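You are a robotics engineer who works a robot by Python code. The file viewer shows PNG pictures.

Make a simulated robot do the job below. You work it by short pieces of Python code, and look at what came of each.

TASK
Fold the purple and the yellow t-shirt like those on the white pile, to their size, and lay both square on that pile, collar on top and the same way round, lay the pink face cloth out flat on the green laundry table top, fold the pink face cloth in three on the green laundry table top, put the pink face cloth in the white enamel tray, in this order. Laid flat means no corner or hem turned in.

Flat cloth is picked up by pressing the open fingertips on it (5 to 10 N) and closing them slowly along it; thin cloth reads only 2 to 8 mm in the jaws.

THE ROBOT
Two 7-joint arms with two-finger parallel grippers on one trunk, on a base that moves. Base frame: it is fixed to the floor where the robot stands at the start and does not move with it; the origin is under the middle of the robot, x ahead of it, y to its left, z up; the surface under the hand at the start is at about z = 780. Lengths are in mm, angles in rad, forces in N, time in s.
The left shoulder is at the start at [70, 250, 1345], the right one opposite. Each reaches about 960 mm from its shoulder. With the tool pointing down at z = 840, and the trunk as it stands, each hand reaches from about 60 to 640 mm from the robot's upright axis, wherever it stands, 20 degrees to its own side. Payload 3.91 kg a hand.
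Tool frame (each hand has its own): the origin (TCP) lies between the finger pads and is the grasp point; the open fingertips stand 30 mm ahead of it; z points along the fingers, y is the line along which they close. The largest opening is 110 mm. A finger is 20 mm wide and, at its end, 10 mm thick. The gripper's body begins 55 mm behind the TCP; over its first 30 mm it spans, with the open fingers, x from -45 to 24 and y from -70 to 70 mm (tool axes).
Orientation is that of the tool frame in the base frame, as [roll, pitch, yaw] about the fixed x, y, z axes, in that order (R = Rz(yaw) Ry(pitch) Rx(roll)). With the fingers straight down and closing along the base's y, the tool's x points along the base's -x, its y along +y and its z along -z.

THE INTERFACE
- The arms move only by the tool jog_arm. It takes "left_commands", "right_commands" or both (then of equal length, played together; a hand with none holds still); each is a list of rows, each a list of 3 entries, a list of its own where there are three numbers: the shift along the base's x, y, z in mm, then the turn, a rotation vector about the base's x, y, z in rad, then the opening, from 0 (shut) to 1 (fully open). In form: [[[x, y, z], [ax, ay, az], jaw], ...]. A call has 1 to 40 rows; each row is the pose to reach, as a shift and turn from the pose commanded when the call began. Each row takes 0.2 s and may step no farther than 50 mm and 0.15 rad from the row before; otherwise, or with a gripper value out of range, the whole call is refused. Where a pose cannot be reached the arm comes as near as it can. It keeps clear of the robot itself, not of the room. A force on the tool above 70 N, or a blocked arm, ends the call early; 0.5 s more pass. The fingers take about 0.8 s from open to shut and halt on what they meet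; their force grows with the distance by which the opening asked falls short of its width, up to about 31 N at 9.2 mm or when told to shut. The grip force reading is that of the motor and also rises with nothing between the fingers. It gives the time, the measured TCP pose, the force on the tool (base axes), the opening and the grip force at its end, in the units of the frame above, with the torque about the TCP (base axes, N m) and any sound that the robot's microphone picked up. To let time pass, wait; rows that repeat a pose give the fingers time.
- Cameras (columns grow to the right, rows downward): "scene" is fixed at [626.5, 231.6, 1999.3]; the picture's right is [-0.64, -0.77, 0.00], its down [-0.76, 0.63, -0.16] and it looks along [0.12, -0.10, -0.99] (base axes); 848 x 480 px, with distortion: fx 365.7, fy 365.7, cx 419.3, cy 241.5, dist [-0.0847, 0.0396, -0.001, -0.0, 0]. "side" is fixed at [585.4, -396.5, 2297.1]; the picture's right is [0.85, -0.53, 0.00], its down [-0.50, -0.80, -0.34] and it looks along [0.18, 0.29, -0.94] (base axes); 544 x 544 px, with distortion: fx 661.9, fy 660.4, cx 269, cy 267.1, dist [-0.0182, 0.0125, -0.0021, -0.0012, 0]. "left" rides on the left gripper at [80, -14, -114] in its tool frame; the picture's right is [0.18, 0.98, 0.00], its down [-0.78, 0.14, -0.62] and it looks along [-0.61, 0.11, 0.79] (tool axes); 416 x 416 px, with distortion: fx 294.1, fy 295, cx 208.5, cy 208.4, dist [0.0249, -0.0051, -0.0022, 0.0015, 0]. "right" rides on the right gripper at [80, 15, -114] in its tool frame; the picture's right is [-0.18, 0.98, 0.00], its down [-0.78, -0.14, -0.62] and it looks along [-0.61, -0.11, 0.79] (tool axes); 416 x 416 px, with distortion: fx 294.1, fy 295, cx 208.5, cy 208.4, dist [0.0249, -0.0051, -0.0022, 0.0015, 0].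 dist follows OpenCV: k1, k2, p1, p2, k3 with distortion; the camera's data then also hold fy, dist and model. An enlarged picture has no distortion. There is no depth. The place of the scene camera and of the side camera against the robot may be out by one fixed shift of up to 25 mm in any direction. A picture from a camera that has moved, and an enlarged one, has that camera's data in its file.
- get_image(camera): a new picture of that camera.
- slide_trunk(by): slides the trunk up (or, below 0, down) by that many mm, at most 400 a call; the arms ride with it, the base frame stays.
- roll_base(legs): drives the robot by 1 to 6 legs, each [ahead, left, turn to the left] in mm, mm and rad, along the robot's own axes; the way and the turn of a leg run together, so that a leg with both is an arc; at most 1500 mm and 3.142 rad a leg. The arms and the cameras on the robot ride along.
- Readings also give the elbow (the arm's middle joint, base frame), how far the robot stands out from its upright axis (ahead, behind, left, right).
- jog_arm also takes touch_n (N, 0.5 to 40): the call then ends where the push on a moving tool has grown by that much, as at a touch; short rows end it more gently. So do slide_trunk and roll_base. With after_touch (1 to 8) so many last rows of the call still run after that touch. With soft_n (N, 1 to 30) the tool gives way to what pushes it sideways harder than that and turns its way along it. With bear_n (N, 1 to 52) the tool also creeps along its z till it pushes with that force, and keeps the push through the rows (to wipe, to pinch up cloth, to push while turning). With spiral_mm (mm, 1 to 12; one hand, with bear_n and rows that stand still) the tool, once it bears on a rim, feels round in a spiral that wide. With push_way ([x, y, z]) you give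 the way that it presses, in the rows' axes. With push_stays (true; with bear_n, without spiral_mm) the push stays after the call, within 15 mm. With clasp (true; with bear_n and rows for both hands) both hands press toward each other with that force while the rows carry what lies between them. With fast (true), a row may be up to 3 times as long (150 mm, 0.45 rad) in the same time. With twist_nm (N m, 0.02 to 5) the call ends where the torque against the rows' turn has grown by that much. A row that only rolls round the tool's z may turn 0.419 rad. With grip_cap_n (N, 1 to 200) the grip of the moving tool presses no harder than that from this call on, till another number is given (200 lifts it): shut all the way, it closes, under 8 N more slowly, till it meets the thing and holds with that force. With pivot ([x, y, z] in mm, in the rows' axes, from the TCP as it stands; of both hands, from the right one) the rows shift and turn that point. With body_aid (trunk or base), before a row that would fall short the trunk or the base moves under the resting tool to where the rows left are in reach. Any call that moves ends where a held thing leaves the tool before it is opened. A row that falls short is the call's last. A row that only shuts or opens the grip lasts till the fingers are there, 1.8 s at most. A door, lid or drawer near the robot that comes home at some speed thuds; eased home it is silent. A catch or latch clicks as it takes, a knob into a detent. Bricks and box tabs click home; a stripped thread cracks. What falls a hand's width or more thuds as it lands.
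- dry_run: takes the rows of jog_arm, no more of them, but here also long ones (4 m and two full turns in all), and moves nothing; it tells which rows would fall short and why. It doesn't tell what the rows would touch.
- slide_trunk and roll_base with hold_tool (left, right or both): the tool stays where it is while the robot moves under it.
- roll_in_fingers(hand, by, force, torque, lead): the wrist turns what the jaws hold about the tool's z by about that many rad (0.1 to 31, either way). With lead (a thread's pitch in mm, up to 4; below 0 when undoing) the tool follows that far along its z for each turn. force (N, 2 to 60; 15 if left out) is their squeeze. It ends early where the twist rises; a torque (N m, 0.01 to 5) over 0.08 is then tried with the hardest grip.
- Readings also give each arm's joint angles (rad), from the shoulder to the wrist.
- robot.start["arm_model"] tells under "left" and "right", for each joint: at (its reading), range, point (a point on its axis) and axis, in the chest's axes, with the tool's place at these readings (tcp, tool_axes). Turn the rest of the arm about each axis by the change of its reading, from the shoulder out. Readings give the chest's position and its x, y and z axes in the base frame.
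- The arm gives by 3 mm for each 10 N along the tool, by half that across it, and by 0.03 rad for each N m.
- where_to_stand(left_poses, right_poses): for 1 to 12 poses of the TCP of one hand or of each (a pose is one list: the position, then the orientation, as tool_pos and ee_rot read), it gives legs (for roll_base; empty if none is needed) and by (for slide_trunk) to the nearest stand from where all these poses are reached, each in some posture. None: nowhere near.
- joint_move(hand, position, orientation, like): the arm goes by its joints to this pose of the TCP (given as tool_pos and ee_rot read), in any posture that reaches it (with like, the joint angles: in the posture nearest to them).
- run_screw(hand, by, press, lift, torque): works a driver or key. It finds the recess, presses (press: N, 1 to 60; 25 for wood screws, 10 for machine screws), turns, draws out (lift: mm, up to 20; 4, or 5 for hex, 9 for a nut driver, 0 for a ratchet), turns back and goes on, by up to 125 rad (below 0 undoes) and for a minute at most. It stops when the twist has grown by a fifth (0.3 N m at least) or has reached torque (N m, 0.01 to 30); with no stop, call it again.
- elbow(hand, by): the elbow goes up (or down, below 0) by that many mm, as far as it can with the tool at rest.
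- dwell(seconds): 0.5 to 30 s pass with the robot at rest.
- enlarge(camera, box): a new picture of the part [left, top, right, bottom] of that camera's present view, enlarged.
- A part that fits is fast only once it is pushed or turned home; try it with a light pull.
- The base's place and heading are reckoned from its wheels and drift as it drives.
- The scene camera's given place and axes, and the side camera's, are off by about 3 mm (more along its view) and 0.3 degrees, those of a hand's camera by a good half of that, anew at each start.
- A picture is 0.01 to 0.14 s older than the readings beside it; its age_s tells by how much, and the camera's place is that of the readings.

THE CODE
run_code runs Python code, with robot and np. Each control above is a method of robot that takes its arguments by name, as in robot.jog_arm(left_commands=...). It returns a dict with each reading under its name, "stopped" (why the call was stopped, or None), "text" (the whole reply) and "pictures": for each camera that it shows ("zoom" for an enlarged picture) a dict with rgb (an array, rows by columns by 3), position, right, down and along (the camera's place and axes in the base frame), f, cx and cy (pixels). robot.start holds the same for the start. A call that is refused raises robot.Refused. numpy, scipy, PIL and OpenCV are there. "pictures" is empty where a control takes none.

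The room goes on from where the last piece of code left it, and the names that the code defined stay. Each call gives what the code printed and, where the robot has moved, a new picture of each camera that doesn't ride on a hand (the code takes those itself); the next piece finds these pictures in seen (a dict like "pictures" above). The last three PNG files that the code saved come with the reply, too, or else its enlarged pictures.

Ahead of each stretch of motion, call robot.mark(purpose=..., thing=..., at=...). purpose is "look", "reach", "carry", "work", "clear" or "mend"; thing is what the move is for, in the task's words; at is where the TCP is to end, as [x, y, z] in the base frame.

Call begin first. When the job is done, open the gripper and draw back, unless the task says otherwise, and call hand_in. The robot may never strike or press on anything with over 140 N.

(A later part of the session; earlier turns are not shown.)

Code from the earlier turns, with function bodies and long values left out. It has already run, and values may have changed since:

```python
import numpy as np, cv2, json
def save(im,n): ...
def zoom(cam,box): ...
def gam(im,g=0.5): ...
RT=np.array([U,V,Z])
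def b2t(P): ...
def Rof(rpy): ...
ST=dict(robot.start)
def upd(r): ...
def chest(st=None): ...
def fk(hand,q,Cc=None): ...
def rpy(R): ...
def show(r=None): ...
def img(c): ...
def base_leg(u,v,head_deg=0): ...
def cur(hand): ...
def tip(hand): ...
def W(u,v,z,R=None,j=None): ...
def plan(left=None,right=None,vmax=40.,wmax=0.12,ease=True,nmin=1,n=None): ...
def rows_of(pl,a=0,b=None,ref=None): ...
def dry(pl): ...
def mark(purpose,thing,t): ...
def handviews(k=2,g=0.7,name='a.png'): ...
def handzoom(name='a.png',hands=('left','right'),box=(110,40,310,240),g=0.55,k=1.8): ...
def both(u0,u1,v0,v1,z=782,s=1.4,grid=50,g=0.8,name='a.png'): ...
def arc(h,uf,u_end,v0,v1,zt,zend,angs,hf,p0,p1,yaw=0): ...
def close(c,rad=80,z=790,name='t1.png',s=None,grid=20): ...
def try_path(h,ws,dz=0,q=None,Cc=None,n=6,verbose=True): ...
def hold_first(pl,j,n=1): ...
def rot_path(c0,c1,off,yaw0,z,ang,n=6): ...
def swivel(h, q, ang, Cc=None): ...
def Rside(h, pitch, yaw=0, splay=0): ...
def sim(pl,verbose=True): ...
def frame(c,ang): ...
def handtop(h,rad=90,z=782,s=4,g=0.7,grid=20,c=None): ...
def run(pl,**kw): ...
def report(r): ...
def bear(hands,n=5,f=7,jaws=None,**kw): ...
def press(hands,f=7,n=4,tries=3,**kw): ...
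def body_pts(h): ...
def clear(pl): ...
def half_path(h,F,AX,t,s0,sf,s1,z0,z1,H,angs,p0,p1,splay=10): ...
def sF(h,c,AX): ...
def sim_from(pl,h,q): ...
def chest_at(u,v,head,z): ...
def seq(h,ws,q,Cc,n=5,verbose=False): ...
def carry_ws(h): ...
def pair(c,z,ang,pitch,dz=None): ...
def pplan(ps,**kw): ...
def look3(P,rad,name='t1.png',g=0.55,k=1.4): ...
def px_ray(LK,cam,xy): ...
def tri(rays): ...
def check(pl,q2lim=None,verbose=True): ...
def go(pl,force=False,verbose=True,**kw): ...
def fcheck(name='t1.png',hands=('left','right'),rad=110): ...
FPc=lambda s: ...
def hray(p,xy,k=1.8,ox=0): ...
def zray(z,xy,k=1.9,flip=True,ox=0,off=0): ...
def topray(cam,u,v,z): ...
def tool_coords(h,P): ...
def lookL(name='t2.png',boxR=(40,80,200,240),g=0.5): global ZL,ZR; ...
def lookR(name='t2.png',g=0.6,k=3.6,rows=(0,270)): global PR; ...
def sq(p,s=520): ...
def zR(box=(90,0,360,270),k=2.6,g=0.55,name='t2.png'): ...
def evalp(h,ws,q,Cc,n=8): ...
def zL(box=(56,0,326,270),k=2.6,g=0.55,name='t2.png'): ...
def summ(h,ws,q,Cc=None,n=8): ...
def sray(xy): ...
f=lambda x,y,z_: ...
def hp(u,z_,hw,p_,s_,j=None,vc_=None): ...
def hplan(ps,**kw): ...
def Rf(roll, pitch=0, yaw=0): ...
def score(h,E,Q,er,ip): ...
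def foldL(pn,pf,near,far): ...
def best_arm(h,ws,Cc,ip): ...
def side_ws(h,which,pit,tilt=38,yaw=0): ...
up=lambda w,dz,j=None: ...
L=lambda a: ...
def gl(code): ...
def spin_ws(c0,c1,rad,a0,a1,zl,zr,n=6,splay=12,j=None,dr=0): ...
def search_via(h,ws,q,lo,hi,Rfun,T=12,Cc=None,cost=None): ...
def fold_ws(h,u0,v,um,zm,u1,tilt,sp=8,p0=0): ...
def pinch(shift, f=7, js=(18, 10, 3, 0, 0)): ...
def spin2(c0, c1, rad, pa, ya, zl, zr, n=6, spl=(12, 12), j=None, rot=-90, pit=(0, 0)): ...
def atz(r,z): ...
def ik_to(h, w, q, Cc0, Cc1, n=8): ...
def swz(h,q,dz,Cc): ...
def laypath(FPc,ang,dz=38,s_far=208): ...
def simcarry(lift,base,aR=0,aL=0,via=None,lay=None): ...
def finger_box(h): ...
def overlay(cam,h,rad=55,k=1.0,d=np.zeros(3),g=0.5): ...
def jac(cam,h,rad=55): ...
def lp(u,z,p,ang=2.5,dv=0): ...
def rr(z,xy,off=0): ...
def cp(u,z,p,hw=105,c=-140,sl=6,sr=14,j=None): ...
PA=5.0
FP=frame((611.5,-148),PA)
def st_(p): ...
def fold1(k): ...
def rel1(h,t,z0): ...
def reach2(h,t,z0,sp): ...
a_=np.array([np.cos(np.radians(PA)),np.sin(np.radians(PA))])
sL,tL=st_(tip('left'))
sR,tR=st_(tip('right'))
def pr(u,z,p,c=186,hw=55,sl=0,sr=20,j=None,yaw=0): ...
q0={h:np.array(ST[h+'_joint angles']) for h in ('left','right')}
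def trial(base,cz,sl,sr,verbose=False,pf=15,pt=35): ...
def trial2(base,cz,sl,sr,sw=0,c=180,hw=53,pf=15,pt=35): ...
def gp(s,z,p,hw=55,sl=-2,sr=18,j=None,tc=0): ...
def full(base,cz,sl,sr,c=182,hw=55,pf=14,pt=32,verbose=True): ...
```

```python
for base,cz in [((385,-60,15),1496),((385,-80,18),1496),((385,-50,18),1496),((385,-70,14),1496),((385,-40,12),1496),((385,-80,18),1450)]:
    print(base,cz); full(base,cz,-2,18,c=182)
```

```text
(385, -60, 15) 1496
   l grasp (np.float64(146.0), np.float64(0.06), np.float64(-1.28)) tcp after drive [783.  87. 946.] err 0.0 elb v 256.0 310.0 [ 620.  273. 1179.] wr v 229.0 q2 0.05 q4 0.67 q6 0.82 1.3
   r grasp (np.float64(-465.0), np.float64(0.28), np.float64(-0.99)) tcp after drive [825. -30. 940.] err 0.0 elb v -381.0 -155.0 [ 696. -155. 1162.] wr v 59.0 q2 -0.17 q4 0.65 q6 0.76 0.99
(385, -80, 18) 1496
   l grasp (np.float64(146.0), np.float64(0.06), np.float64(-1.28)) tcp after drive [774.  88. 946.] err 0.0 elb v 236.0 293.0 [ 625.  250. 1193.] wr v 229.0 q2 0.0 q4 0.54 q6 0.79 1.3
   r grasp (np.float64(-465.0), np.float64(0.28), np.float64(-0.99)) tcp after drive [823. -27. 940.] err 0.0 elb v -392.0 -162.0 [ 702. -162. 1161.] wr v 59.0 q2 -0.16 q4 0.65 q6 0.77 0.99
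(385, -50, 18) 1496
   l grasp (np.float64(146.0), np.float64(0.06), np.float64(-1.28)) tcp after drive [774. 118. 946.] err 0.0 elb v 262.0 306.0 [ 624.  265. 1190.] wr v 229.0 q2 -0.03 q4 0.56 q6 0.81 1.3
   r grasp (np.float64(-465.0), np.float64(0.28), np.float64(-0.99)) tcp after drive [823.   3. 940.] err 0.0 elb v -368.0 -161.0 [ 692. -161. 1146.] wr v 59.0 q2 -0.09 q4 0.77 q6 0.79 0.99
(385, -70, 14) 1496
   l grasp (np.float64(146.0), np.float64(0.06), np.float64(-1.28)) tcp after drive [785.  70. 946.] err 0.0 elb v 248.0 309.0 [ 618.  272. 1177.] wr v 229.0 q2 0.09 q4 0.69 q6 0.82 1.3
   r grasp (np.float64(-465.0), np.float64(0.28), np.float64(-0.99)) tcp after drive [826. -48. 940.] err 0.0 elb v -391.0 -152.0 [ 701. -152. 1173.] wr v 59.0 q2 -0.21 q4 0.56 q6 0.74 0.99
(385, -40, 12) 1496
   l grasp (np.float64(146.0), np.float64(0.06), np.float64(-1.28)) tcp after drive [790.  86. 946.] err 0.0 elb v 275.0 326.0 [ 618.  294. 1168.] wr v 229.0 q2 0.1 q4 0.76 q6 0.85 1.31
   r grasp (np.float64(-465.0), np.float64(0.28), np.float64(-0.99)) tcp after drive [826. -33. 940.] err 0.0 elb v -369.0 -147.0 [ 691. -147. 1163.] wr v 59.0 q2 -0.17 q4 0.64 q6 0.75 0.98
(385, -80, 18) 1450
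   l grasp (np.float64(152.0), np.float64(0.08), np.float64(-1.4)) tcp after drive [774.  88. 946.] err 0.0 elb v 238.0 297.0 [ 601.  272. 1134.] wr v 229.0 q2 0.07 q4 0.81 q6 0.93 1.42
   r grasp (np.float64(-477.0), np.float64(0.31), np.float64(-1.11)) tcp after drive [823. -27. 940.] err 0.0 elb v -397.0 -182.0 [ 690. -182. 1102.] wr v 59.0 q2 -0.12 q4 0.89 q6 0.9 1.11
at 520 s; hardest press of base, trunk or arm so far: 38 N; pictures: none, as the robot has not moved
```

```python
tl,tr=tip('left'),tip('right')
zl_=(RT@cur('left')[1])[:,2]; zr_=(RT@cur('right')[1])[:,2]
hov=gp(103,100,7,55,-2,18,42)
l=[W(*(tl-18*zl_+[0,0,5]),None,18),W(*FP(88,tL-8),786+62,Rside('left',28,PA,4),30),hov['left']]
r=[W(*(tr-18*zr_+[0,0,5]),None,18),W(*FP(86,tR+8),781+62,Rside('right',28,PA,10),30),hov['right']]
pl=plan(left=l,right=r,vmax=22,wmax=0.1)
for h in pl:
    tcp,rr_,jj=pl[h]; p,R=cur(h)
    pl[h]=(np.r_[[p+[0,0,2.5]],[p+[0,0,4]],tcp+np.outer(np.r_[3,1,np.zeros(len(tcp)-2)],[0,0,1])],np.r_[[R],[R],rr_],np.r_[[14.,15.],np.maximum(jj,15)])
mark('clear','pink face cloth',hov['left'][0])
go(pl,verbose=True)
upd(robot.dwell(seconds=2.0))
both(640,860,-310,60,z=792,s=2.0,grid=20,g=0.8,name='t1.png')
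handviews(1.8,0.6,'t2.png')
lk=look3([745,-130,795],150,'t3.png',g=0.7)
```

```text
sim left n 11 err [0.02 0.  ] elbow v 155.0 230.0 z 1097.0 wrist u< 680.0 v -89.0 -20.0 q2min 0.1 q4min 1.6 |q6| 0.81 1.59 qend [ 0.    0.1  -0.72  1.71 -0.04 -1.59 -0.76]
 sim right n 11 err [0.02 0.  ] elbow v -492.0 -460.0 z 1111.0 wrist u< 696.0 v -284.0 -266.0 q2min 0.25 q4min 1.61 |q6| 0.61 1.31 qend [-0.04  0.29 -0.58  1.76  0.44 -1.31 -1.09]
  arms min axis distance 147.0
  body left zmin 832.0 u< 772.0 v -145.0 73.0 []
  body right zmin 826.0 u< 784.0 v -370.0 -174.0 []
 dry: every row is in reach
L tip [708.6 -79.3 885.7] z [ 0.12  0.05 -0.99] y [0.99 0.08 0.12] w 41.6 F [ 0.1 -0.1  0. ] g 0.0 elb [ 401.  156. 1097.] q [ 0.    0.1  -0.72  1.71 -0.04 -1.59 -0.76]
R tip [ 720.  -196.6  881.3] z [ 0.09  0.32 -0.94] y [-0.99 -0.08 -0.12] w 42.3 F [0.  0.6 0.2] g 0.0 elb [ 393. -474. 1110.] q [-0.04  0.29 -0.57  1.77  0.44 -1.32 -1.09]
t 522.4 base [ 318. -120.] 0.4 chest z 1496.2 stopped None
at 524 s; hardest press of base, trunk or arm so far: 38 N; pictures: scene, side, t1.png, t2.png, t3.png
```

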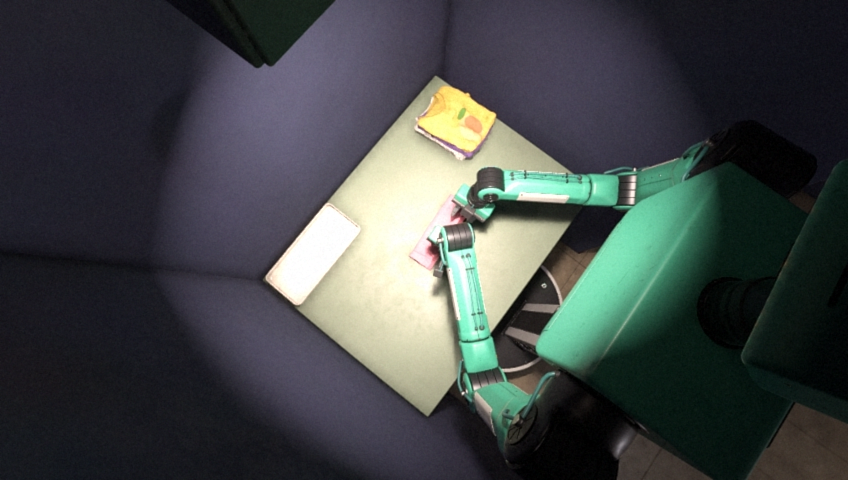

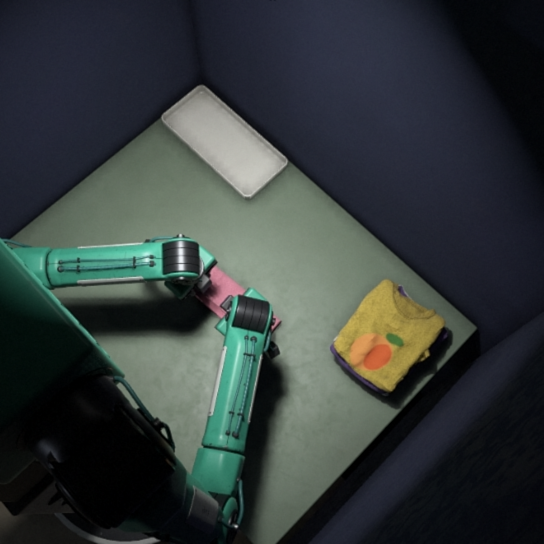

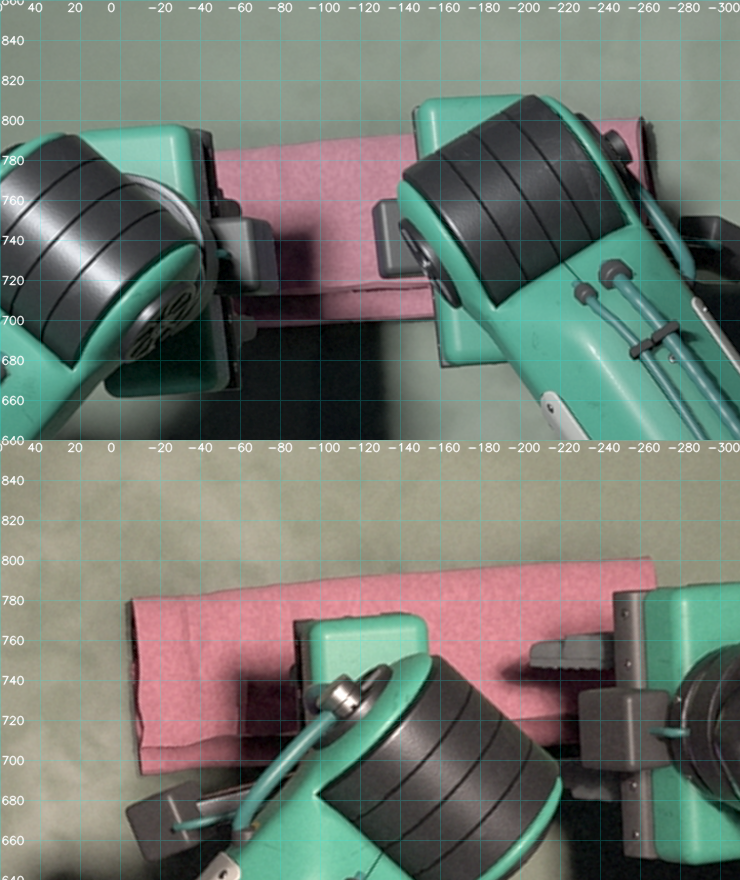

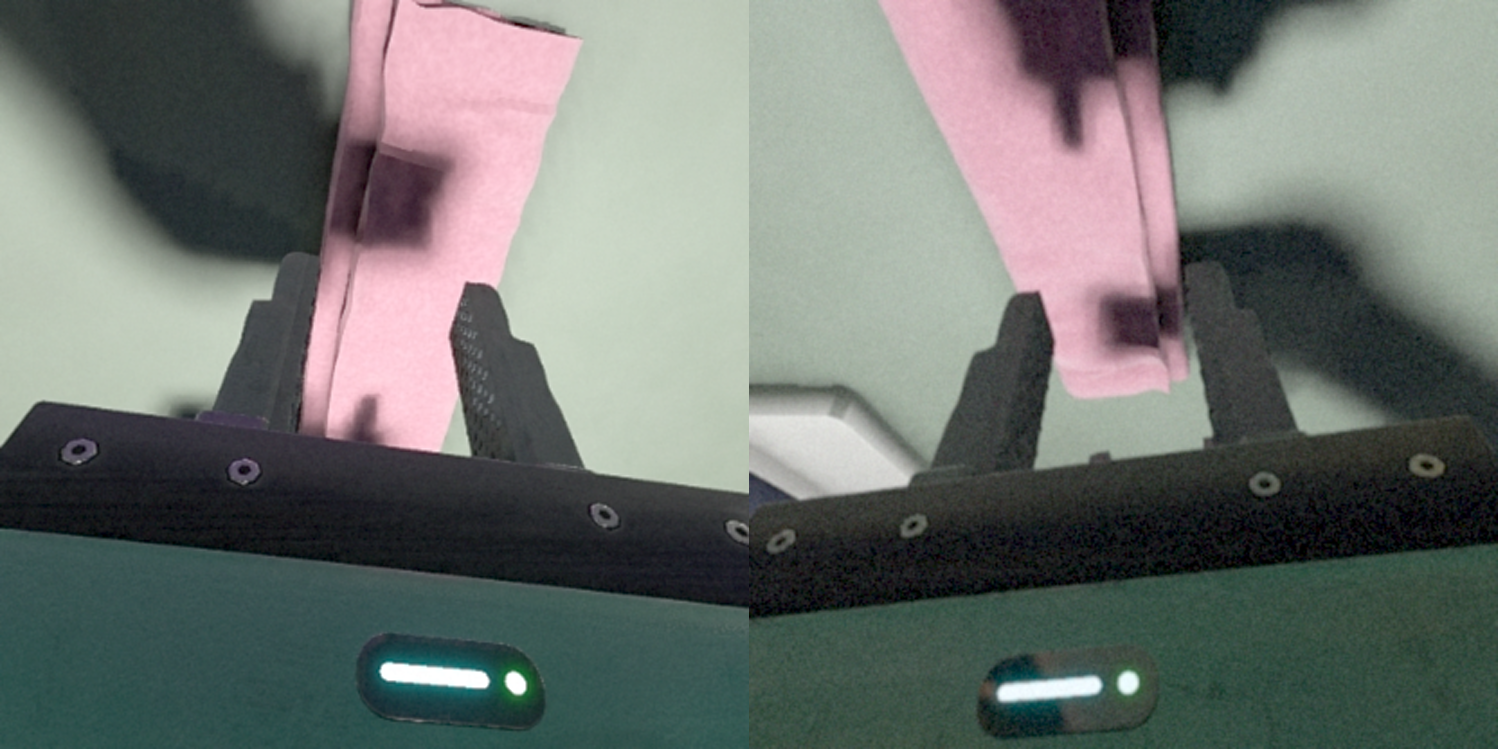

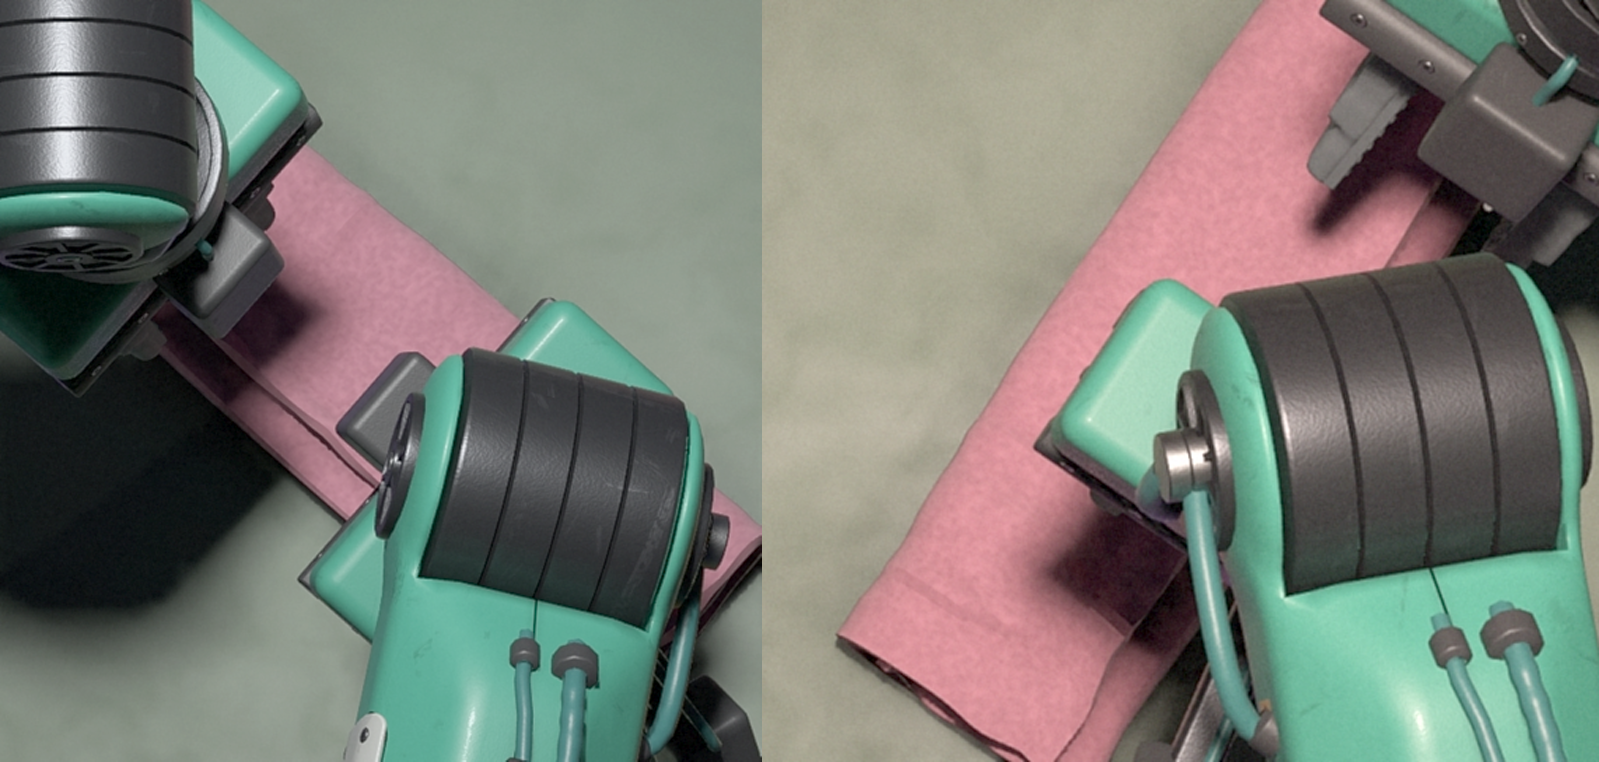

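```python
mark('reach','pink face cloth',tip('left')-[0,0,72])
r=upd(robot.slide_trunk(by=-72)); report(r); show()
save(np.hstack([handtop(h,70,790,5.4,0.5,10) for h in ('left','right')]),'t2.png')
handviews(1.8,0.6,'t1.png')
```

```text
L tip [708.6 -79.2 814.8] z [ 0.12  0.05 -0.99] y [0.99 0.09 0.13] w 41.6 F [-0.4 -0.1  0.2] g 0.0 elb [ 401.  155. 1025.] q [-0.    0.1  -0.72  1.71 -0.05 -1.59 -0.76]
R tip [ 719.1 -196.7  810.3] z [ 0.09  0.32 -0.94] y [-0.99 -0.08 -0.12] w 42.3 F [-0.2  0.6  0. ] g 0.1 elb [ 391. -473. 1037.] q [-0.04  0.29 -0.57  1.77  0.43 -1.32 -1.1 ]
t 525.8 base [ 318. -120.] 0.4 chest z 1424.2 stopped None
at 526 s; hardest press of base, trunk or arm so far: 38 N; pictures: scene, side, t2.png, t1.png
```

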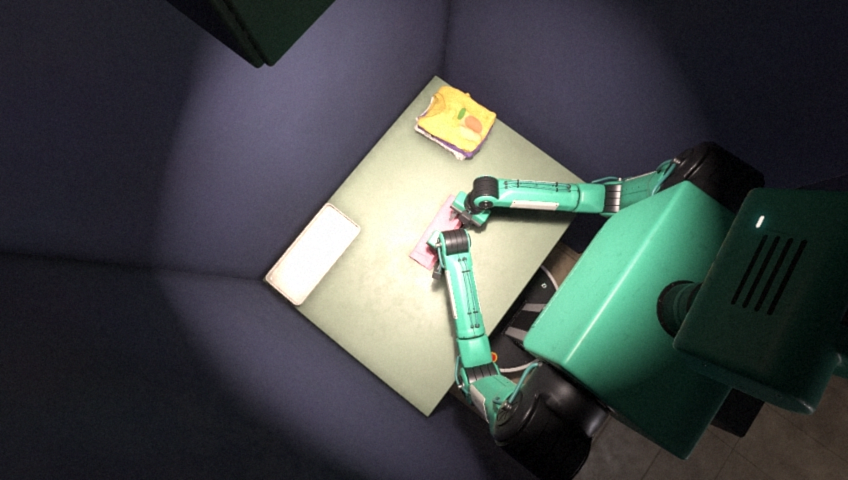

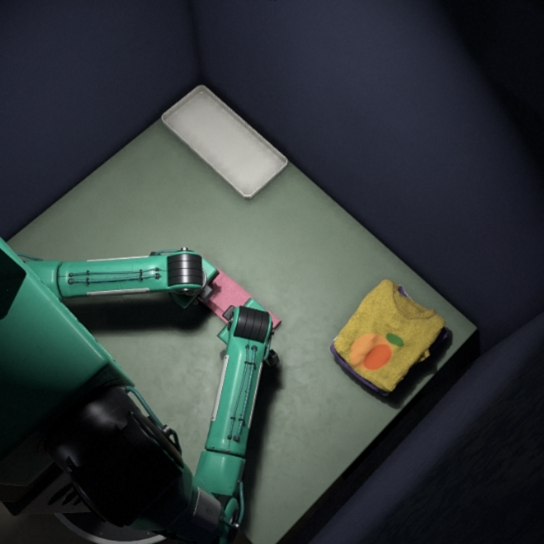

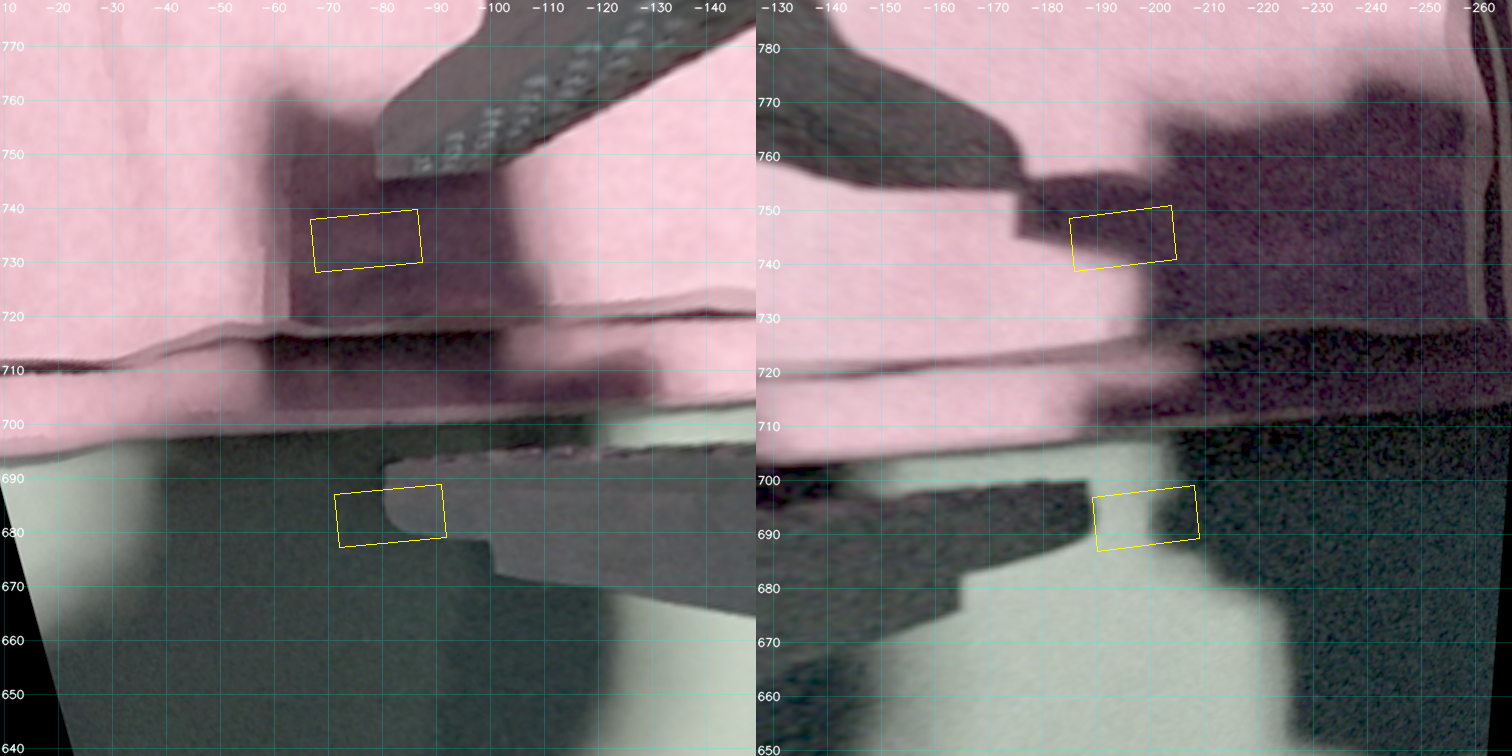

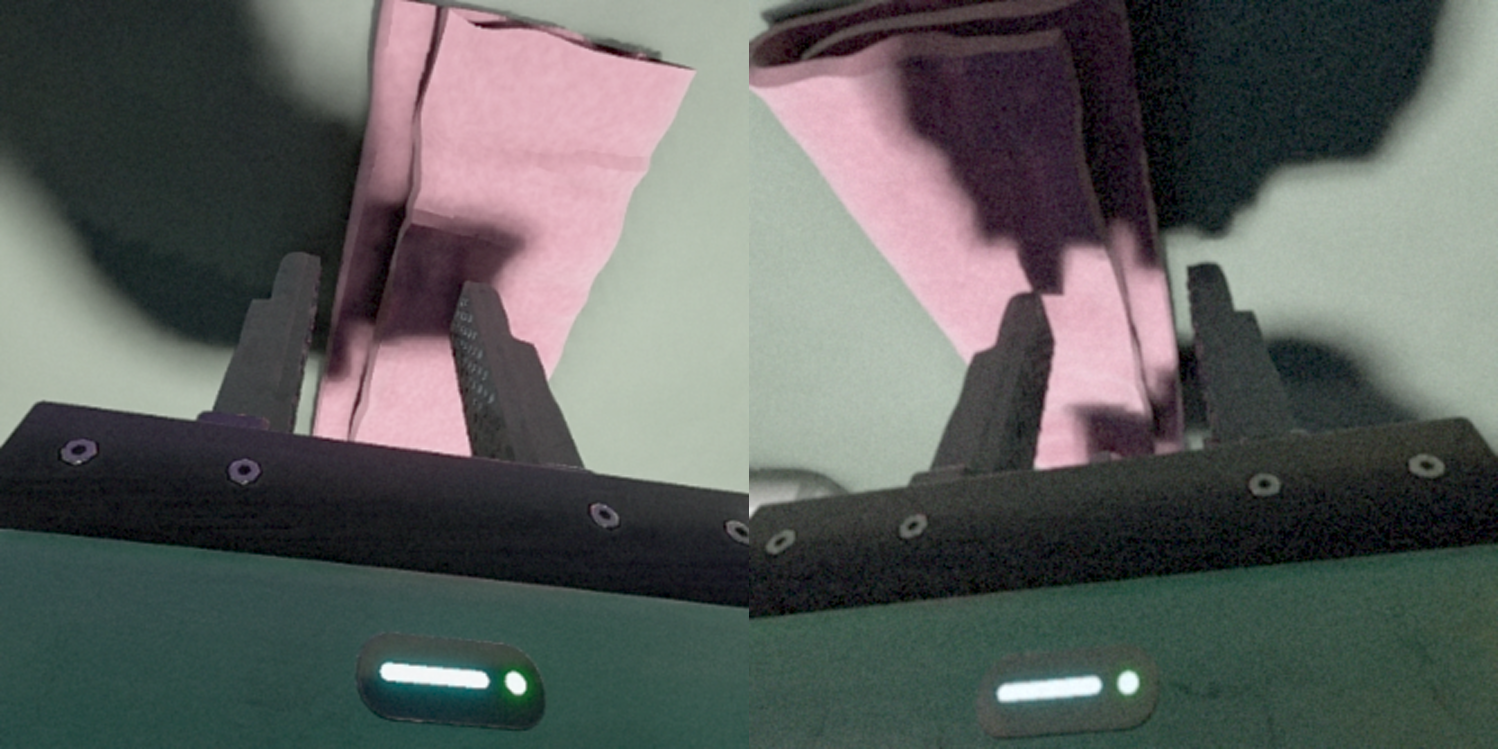

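```python
pl=plan(left=[W(714.5,-78.7,803,None,42),W(715.5,-78.6,793,None,42)],right=[W(725.3,-196.2,799,None,42),W(726.3,-196.1,790,None,42)],vmax=9)
mark('reach','pink face cloth',[715.5,-78.6,789])
go(pl,verbose=False)
press(['left','right'],7); show()
zl=zoom('left',[110,40,310,240]); zr=zoom('right',[106,40,306,240])
save(np.hstack([cv2.resize(gam(z['rgb'],0.5),(780,780),interpolation=cv2.INTER_CUBIC) for z in (zl,zr)]),'t2.png')
```

```text
dry: every row is in reach
L tip [715.3 -79.2 792.6] z [ 0.12  0.05 -0.99] y [0.99 0.09 0.13] w 41.9 F [ 0.2 -0.4  0.8] g 0.0 elb [ 406.  153. 1025.] q [ 0.01  0.09 -0.72  1.64 -0.04 -1.52 -0.76]
R tip [ 726.2 -195.7  790.2] z [ 0.09  0.32 -0.94] y [-0.99 -0.08 -0.12] w 42.3 F [-0.1  1.   0.8] g 0.1 elb [ 398. -469. 1036.] q [-0.03  0.28 -0.58  1.7   0.44 -1.27 -1.12]
t 526.9 base [ 318. -120.] 0.4 chest z 1424.2 stopped None
L tip [715.6 -79.5 787.6] z [ 0.13  0.05 -0.99] y [0.99 0.09 0.13] w 41.9 F [-0.6  0.4  8.7] g 0.5 elb [ 407.  153. 1025.] q [ 0.01  0.09 -0.72  1.62 -0.05 -1.51 -0.76]
R tip [ 726.  -195.4  785.9] z [ 0.09  0.32 -0.94] y [-0.99 -0.08 -0.13] w 42.3 F [-0.7  1.5  5.7] g 0.1 elb [ 397. -468. 1036.] q [-0.03  0.27 -0.58  1.69  0.44 -1.25 -1.12]
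t 529.2 base [ 318. -120.] 0.4 chest z 1424.4 stopped None
at 529 s; hardest press of base, trunk or arm so far: 38 N; pictures: scene, side, t2.png
```

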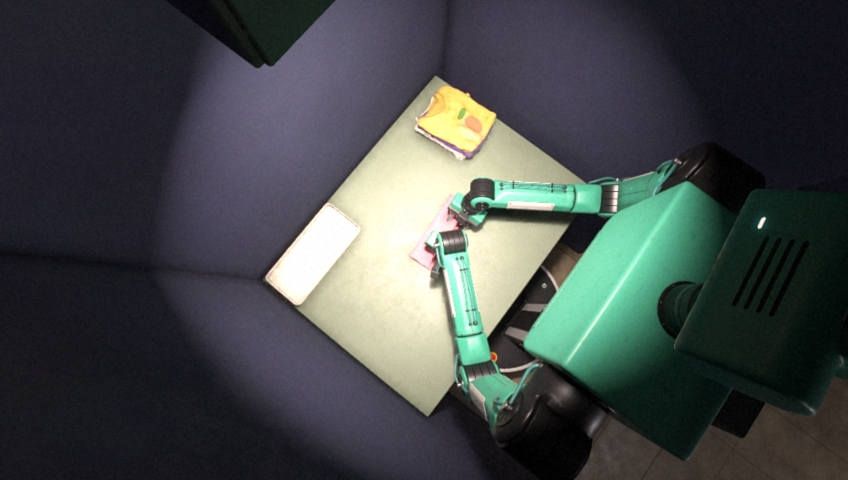

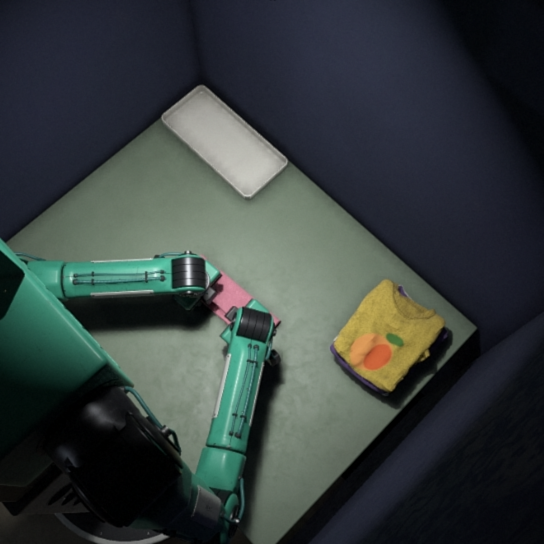

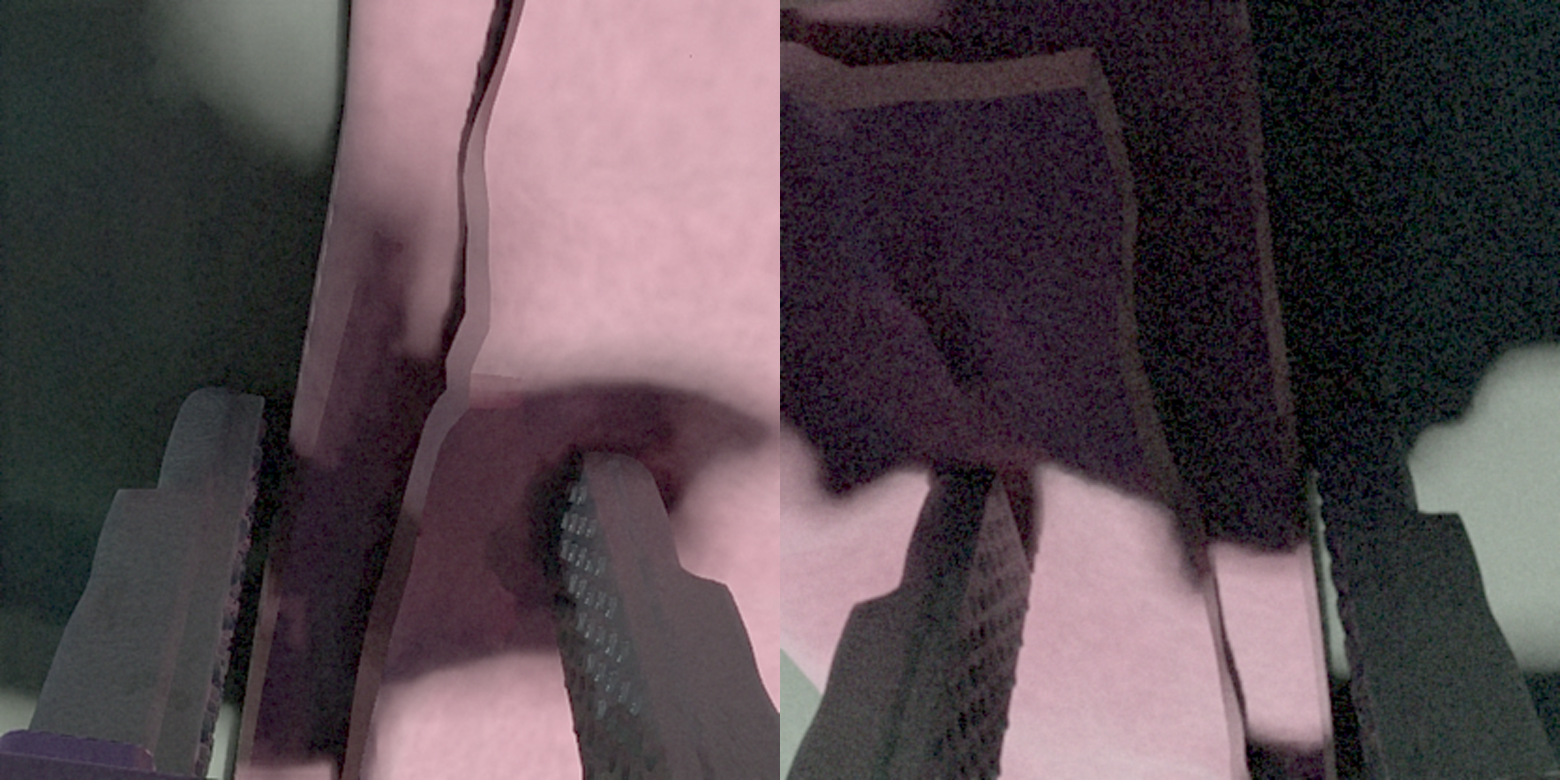

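```python
pinch({'left':16*a_,'right':16*a_},7,js=(34,26,18,10,0,0)); show()
zl=zoom('left',[110,20,330,240]); zr=zoom('right',[86,20,306,240])
save(np.hstack([cv2.resize(gam(z['rgb'],0.5),(780,780),interpolation=cv2.INTER_CUBIC) for z in (zl,zr)]),'t2.png')
lk=look3([745,-130,795],150,'t3.png',g=0.7)
handviews(1.8,0.6,'t1.png')
```

```text
L tip [730.7 -79.1 790.6] z [ 0.12  0.04 -0.99] y [0.99 0.09 0.12] w 11.7 F [-3.  -1.4  8.9] g 31.0 elb [ 420.  150. 1026.] q [ 0.04  0.08 -0.71  1.6  -0.02 -1.52 -0.78]
R tip [ 741.7 -193.6  788. ] z [ 0.09  0.32 -0.94] y [-0.99 -0.08 -0.12] w 10.3 F [-1.9  0.5  7.5] g 29.1 elb [ 412. -463. 1036.] q [ 0.01  0.26 -0.58  1.65  0.46 -1.27 -1.13]
t 530.6 base [ 318. -120.] 0.4 chest z 1424.1 stopped None
at 531 s; hardest press of base, trunk or arm so far: 38 N; pictures: scene, side, t2.png, t3.png, t1.png
```

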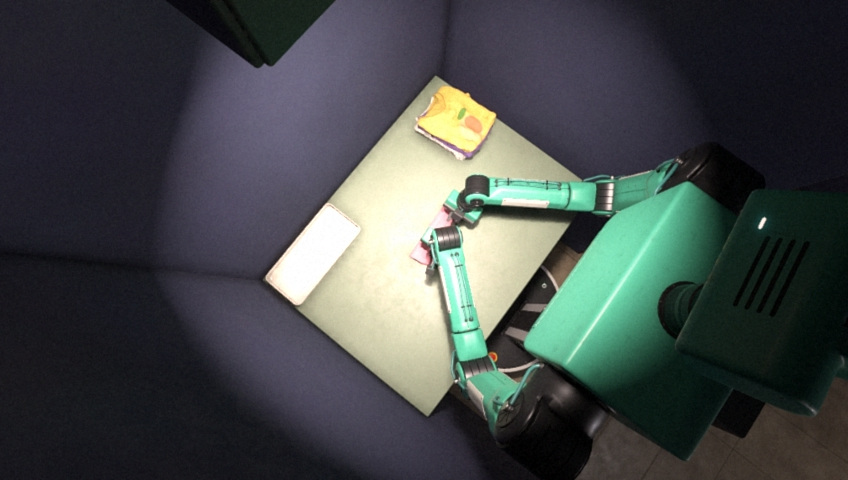

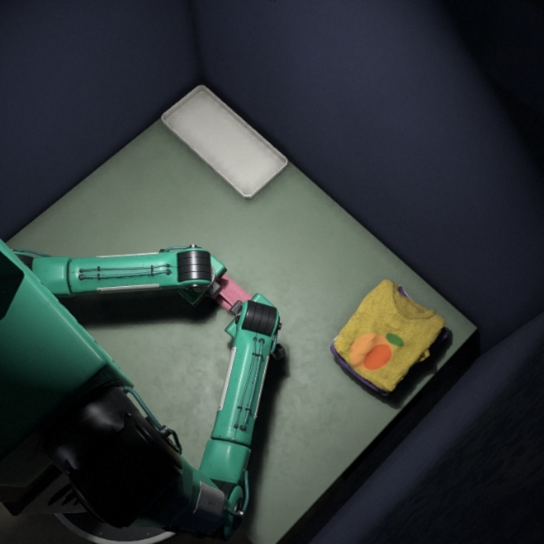

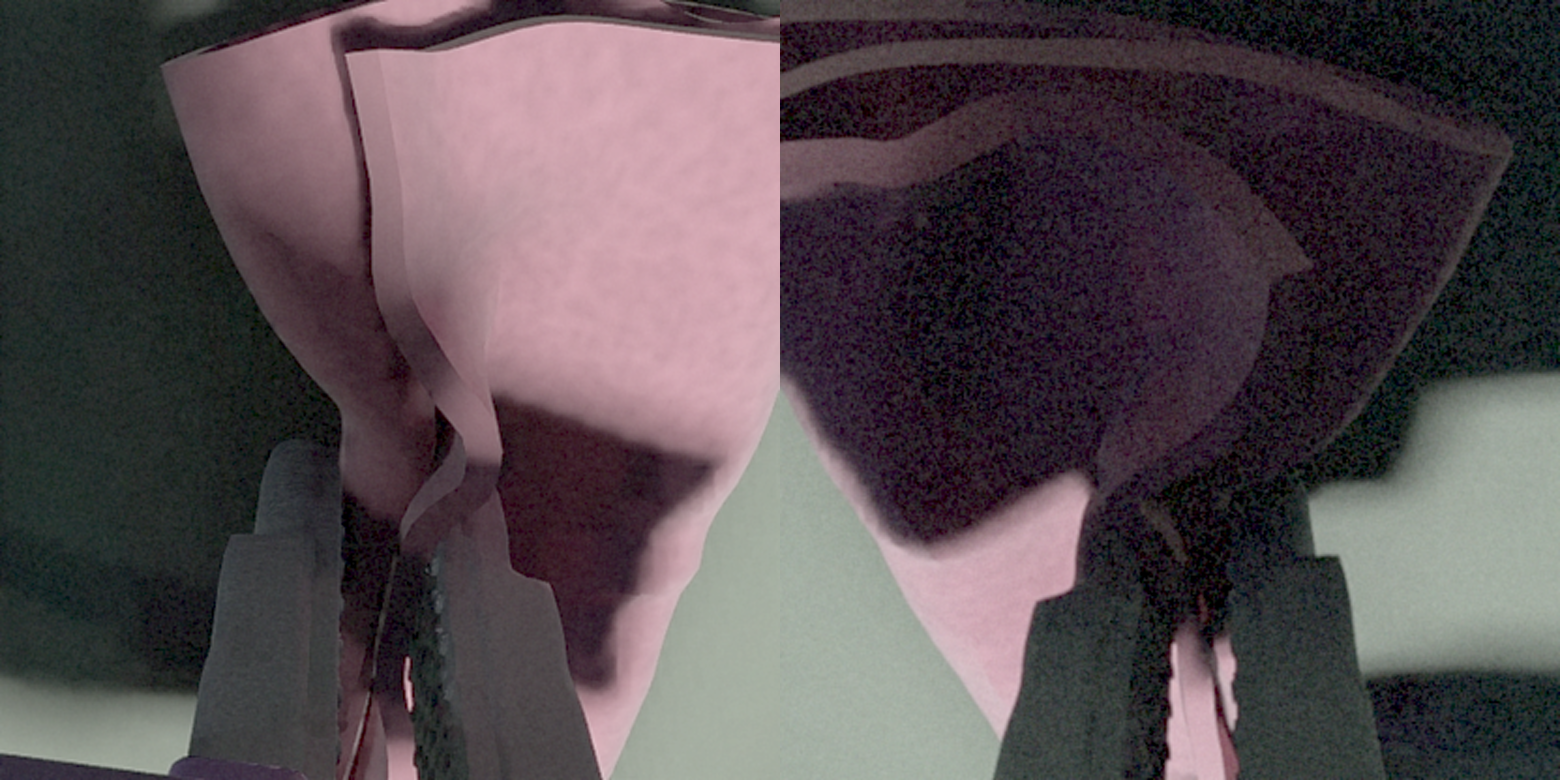

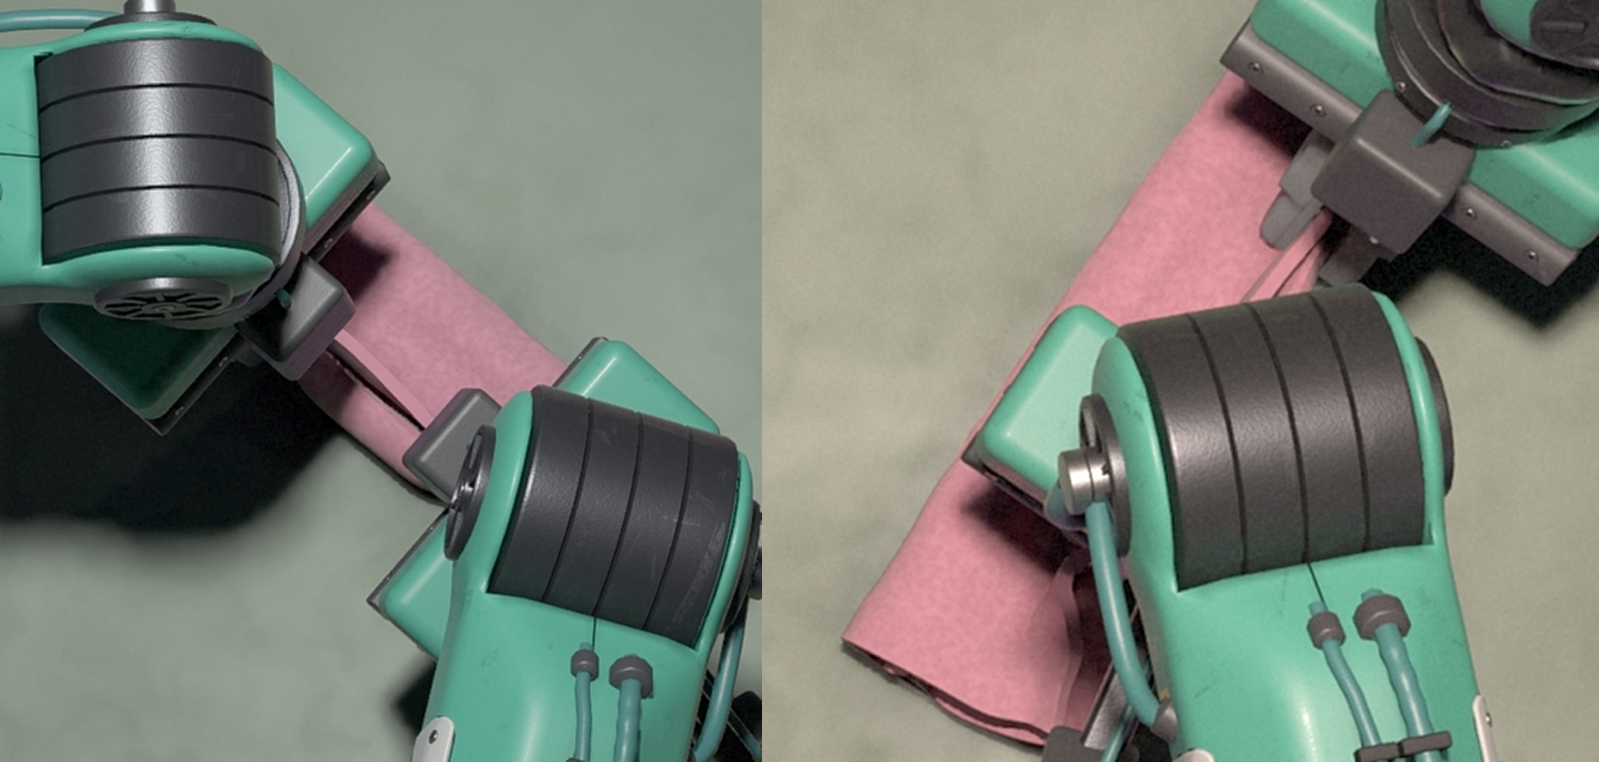

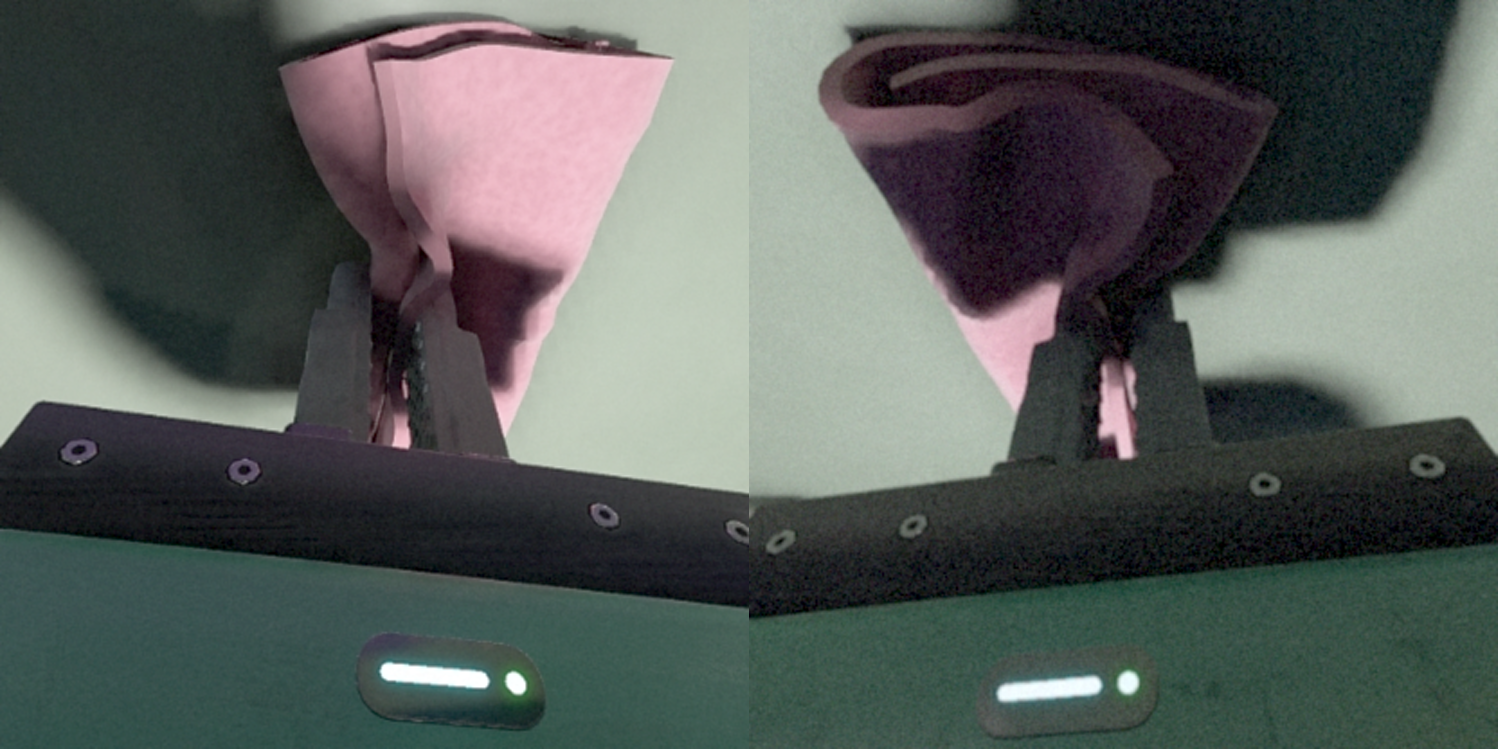

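```python
tl,tr=tip('left'),tip('right'); MID=(tl+tr)/2; HW=np.linalg.norm((tl-tr)[:2])/2; ANG=np.degrees(np.arctan2((tr-tl)[0],(tl-tr)[1])); print(MID,HW,ANG)
def pk(u,v,z,p,yaw=0,sl=-2,sr=18,j=None,dz=1.5):
    Fx=frame((u,v),yaw)
    return dict(left=W(*Fx(0,HW),z+dz,Rside('left',p,yaw,sl),j),right=W(*Fx(0,-HW),z-dz,Rside('right',p,yaw,sr),j))
lift=[pk(MID[0]+3,MID[1],815,14,PA),pk(MID[0]+18,MID[1]+1.5,855,24,PA),pk(MID[0]+45,MID[1]+2,905,28,PA-3)]
def simall(base,lay):
    C0=chest(); C1=chest_at(*base,ST['chest position'][2])
    for h in ('left','right'):
        q=np.array(ST[h+'_joint angles']); E,Q,er=evalp(h,[p[h] for p in lift],q,C0,4); a=(round(er,1),E[-1,3].round(),Q[:,1].min().round(2))
        f=fk(h,Q[-1],C1); tp=b2t(f[0]+30*f[1][:,2]); el=b2t(f[2][3])
        E,Q,er=evalp(h,[p[h] for p in lay],Q[-1],C1,5)
        print('  ',h[0],'lift',a[0],a[1],a[2],'after drive tip',tp.round(),'elb',el.round(),'| err',round(er,1),'elb v',E[:,3,1].min().round(),E[:,3,1].max().round(),E[-1,3].round(),'wr v',E[:,5,1].max().round(),'q2',Q[:,1].min().round(2),'q4',Q[:,3].min().round(2),'q6',np.abs(Q[:,5]).min().round(2),np.abs(Q[:,5]).max().round(2))
lay=[pk(960,150,910,28,6),pk(1052,190,860,26),pk(1020,190,800,10)]
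for base in [(385,-120,20),(385,-100,20),(385,-100,17),(385,-80,18),(375,-100,20)]:
    print(base); simall(base,lay)
```

```text
[ 736.18972866 -136.34556083  789.30406772] 57.55551886557892 5.468004174905567
(385, -120, 20)
   l lift 0.0 [ 423.  173. 1029.] 0.09 after drive tip [804.  79. 905.] elb [ 385.  196. 1028.] | err 0.0 elb v 214.0 278.0 [ 633.  236. 1144.] wr v 240.0 q2 0.02 q4 0.61 q6 1.01 1.47
   r lift 0.0 [ 388. -475. 1038.] 0.27 after drive tip [846. -28. 902.] elb [ 569. -427. 1038.] | err 0.0 elb v -394.0 -178.0 [ 722. -178. 1104.] wr v 64.0 q2 -0.17 q4 0.76 q6 0.98 1.22
(385, -100, 20)
   l lift 0.0 [ 423.  173. 1029.] 0.09 after drive tip [804.  99. 905.] elb [ 385.  216. 1028.] | err 0.0 elb v 232.0 287.0 [ 632.  248. 1141.] wr v 240.0 q2 0.0 q4 0.63 q6 1.02 1.47
   r lift 0.0 [ 388. -475. 1038.] 0.27 after drive tip [846.  -8. 902.] elb [ 569. -407. 1038.] | err 0.0 elb v -378.0 -176.0 [ 716. -176. 1093.] wr v 64.0 q2 -0.14 q4 0.84 q6 1.0 1.22
(385, -100, 17)
   l lift 0.0 [ 423.  173. 1029.] 0.09 after drive tip [814.  77. 905.] elb [ 402.  215. 1028.] | err 0.0 elb v 233.0 295.0 [ 628.  259. 1128.] wr v 240.0 q2 0.08 q4 0.74 q6 1.04 1.47
   r lift 0.0 [ 388. -475. 1038.] 0.27 after drive tip [850. -32. 902.] elb [ 552. -416. 1038.] | err 0.0 elb v -384.0 -171.0 [ 716. -171. 1105.] wr v 64.0 q2 -0.19 q4 0.76 q6 0.98 1.21
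(385, -80, 18)
   l lift 0.0 [ 423.  173. 1029.] 0.09 after drive tip [810. 104. 905.] elb [ 396.  235. 1028.] | err 0.0 elb v 250.0 302.0 [ 629.  266. 1129.] wr v 240.0 q2 0.03 q4 0.72 q6 1.05 1.48
   r lift 0.0 [ 388. -475. 1038.] 0.27 after drive tip [849.  -4. 902.] elb [ 558. -393. 1038.] | err 0.0 elb v -365.0 -170.0 [ 710. -170. 1091.] wr v 64.0 q2 -0.13 q4 0.86 q6 1.01 1.21
(375, -100, 20)
   l lift 0.0 [ 423.  173. 1029.] 0.09 after drive tip [794.  99. 905.] elb [ 375.  216. 1028.] | err 0.0 elb v 232.0 285.0 [ 636.  240. 1152.] wr v 240.0 q2 -0.03 q4 0.54 q6 1.0 1.47
   r lift 0.0 [ 388. -475. 1038.] 0.27 after drive tip [836.  -8. 902.] elb [ 559. -407. 1038.] | err 0.0 elb v -377.0 -172.0 [ 715. -172. 1100.] wr v 64.0 q2 -0.14 q4 0.79 q6 0.99 1.21
at 531 s; hardest press of base, trunk or arm so far: 38 N; pictures: none, as the robot has not moved
```

```python
pl=pplan(lift,vmax=18,wmax=0.07)
mark('carry','pink face cloth',pk(1028,190,797,8)['left'][0])
go(pl,verbose=True)
handviews(1.8,0.6,'t1.png')
lk=look3([790,-135,880],150,'t3.png',g=0.7)
```

```text
sim left n 10 err [0. 0.] elbow v 151.0 174.0 z 1026.0 wrist u< 696.0 v -93.0 -88.0 q2min 0.09 q4min 1.62 |q6| 1.47 1.51 qend [ 0.06  0.14 -0.78  1.89 -0.24 -1.51 -0.75]
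 sim right n 10 err [0. 0.] elbow v -483.0 -467.0 z 1036.0 wrist u< 714.0 v -268.0 -264.0 q2min 0.27 q4min 1.68 |q6| 1.13 1.25 qend [-0.05  0.29 -0.55  1.97  0.23 -1.19 -1.06]
  arms min axis distance 145.0
  body left zmin 868.0 u< 804.0 v -149.0 13.0 []
  body right zmin 855.0 u< 812.0 v -339.0 -172.0 []
 dry: every row is in reach
L tip [779.4 -75.7 903.4] z [ 0.47  0.05 -0.88] y [0.88 0.03 0.47] w 9.7 F [-0.5 -3.   0.1] g 24.7 elb [ 423.  176. 1028.] q [ 0.06  0.15 -0.78  1.88 -0.24 -1.51 -0.74]
R tip [ 783.5 -191.9  900.5] z [ 0.44  0.32 -0.84] y [-0.88 -0.03 -0.47] w 8.5 F [-0.1  3.   0.1] g 23.3 elb [ 386. -476. 1038.] q [-0.06  0.29 -0.55  1.96  0.22 -1.18 -1.06]
t 533.0 base [ 318. -120.] 0.4 chest z 1424.5 stopped None
at 533 s; hardest press of base, trunk or arm so far: 38 N; pictures: scene, side, t1.png, t3.png
```

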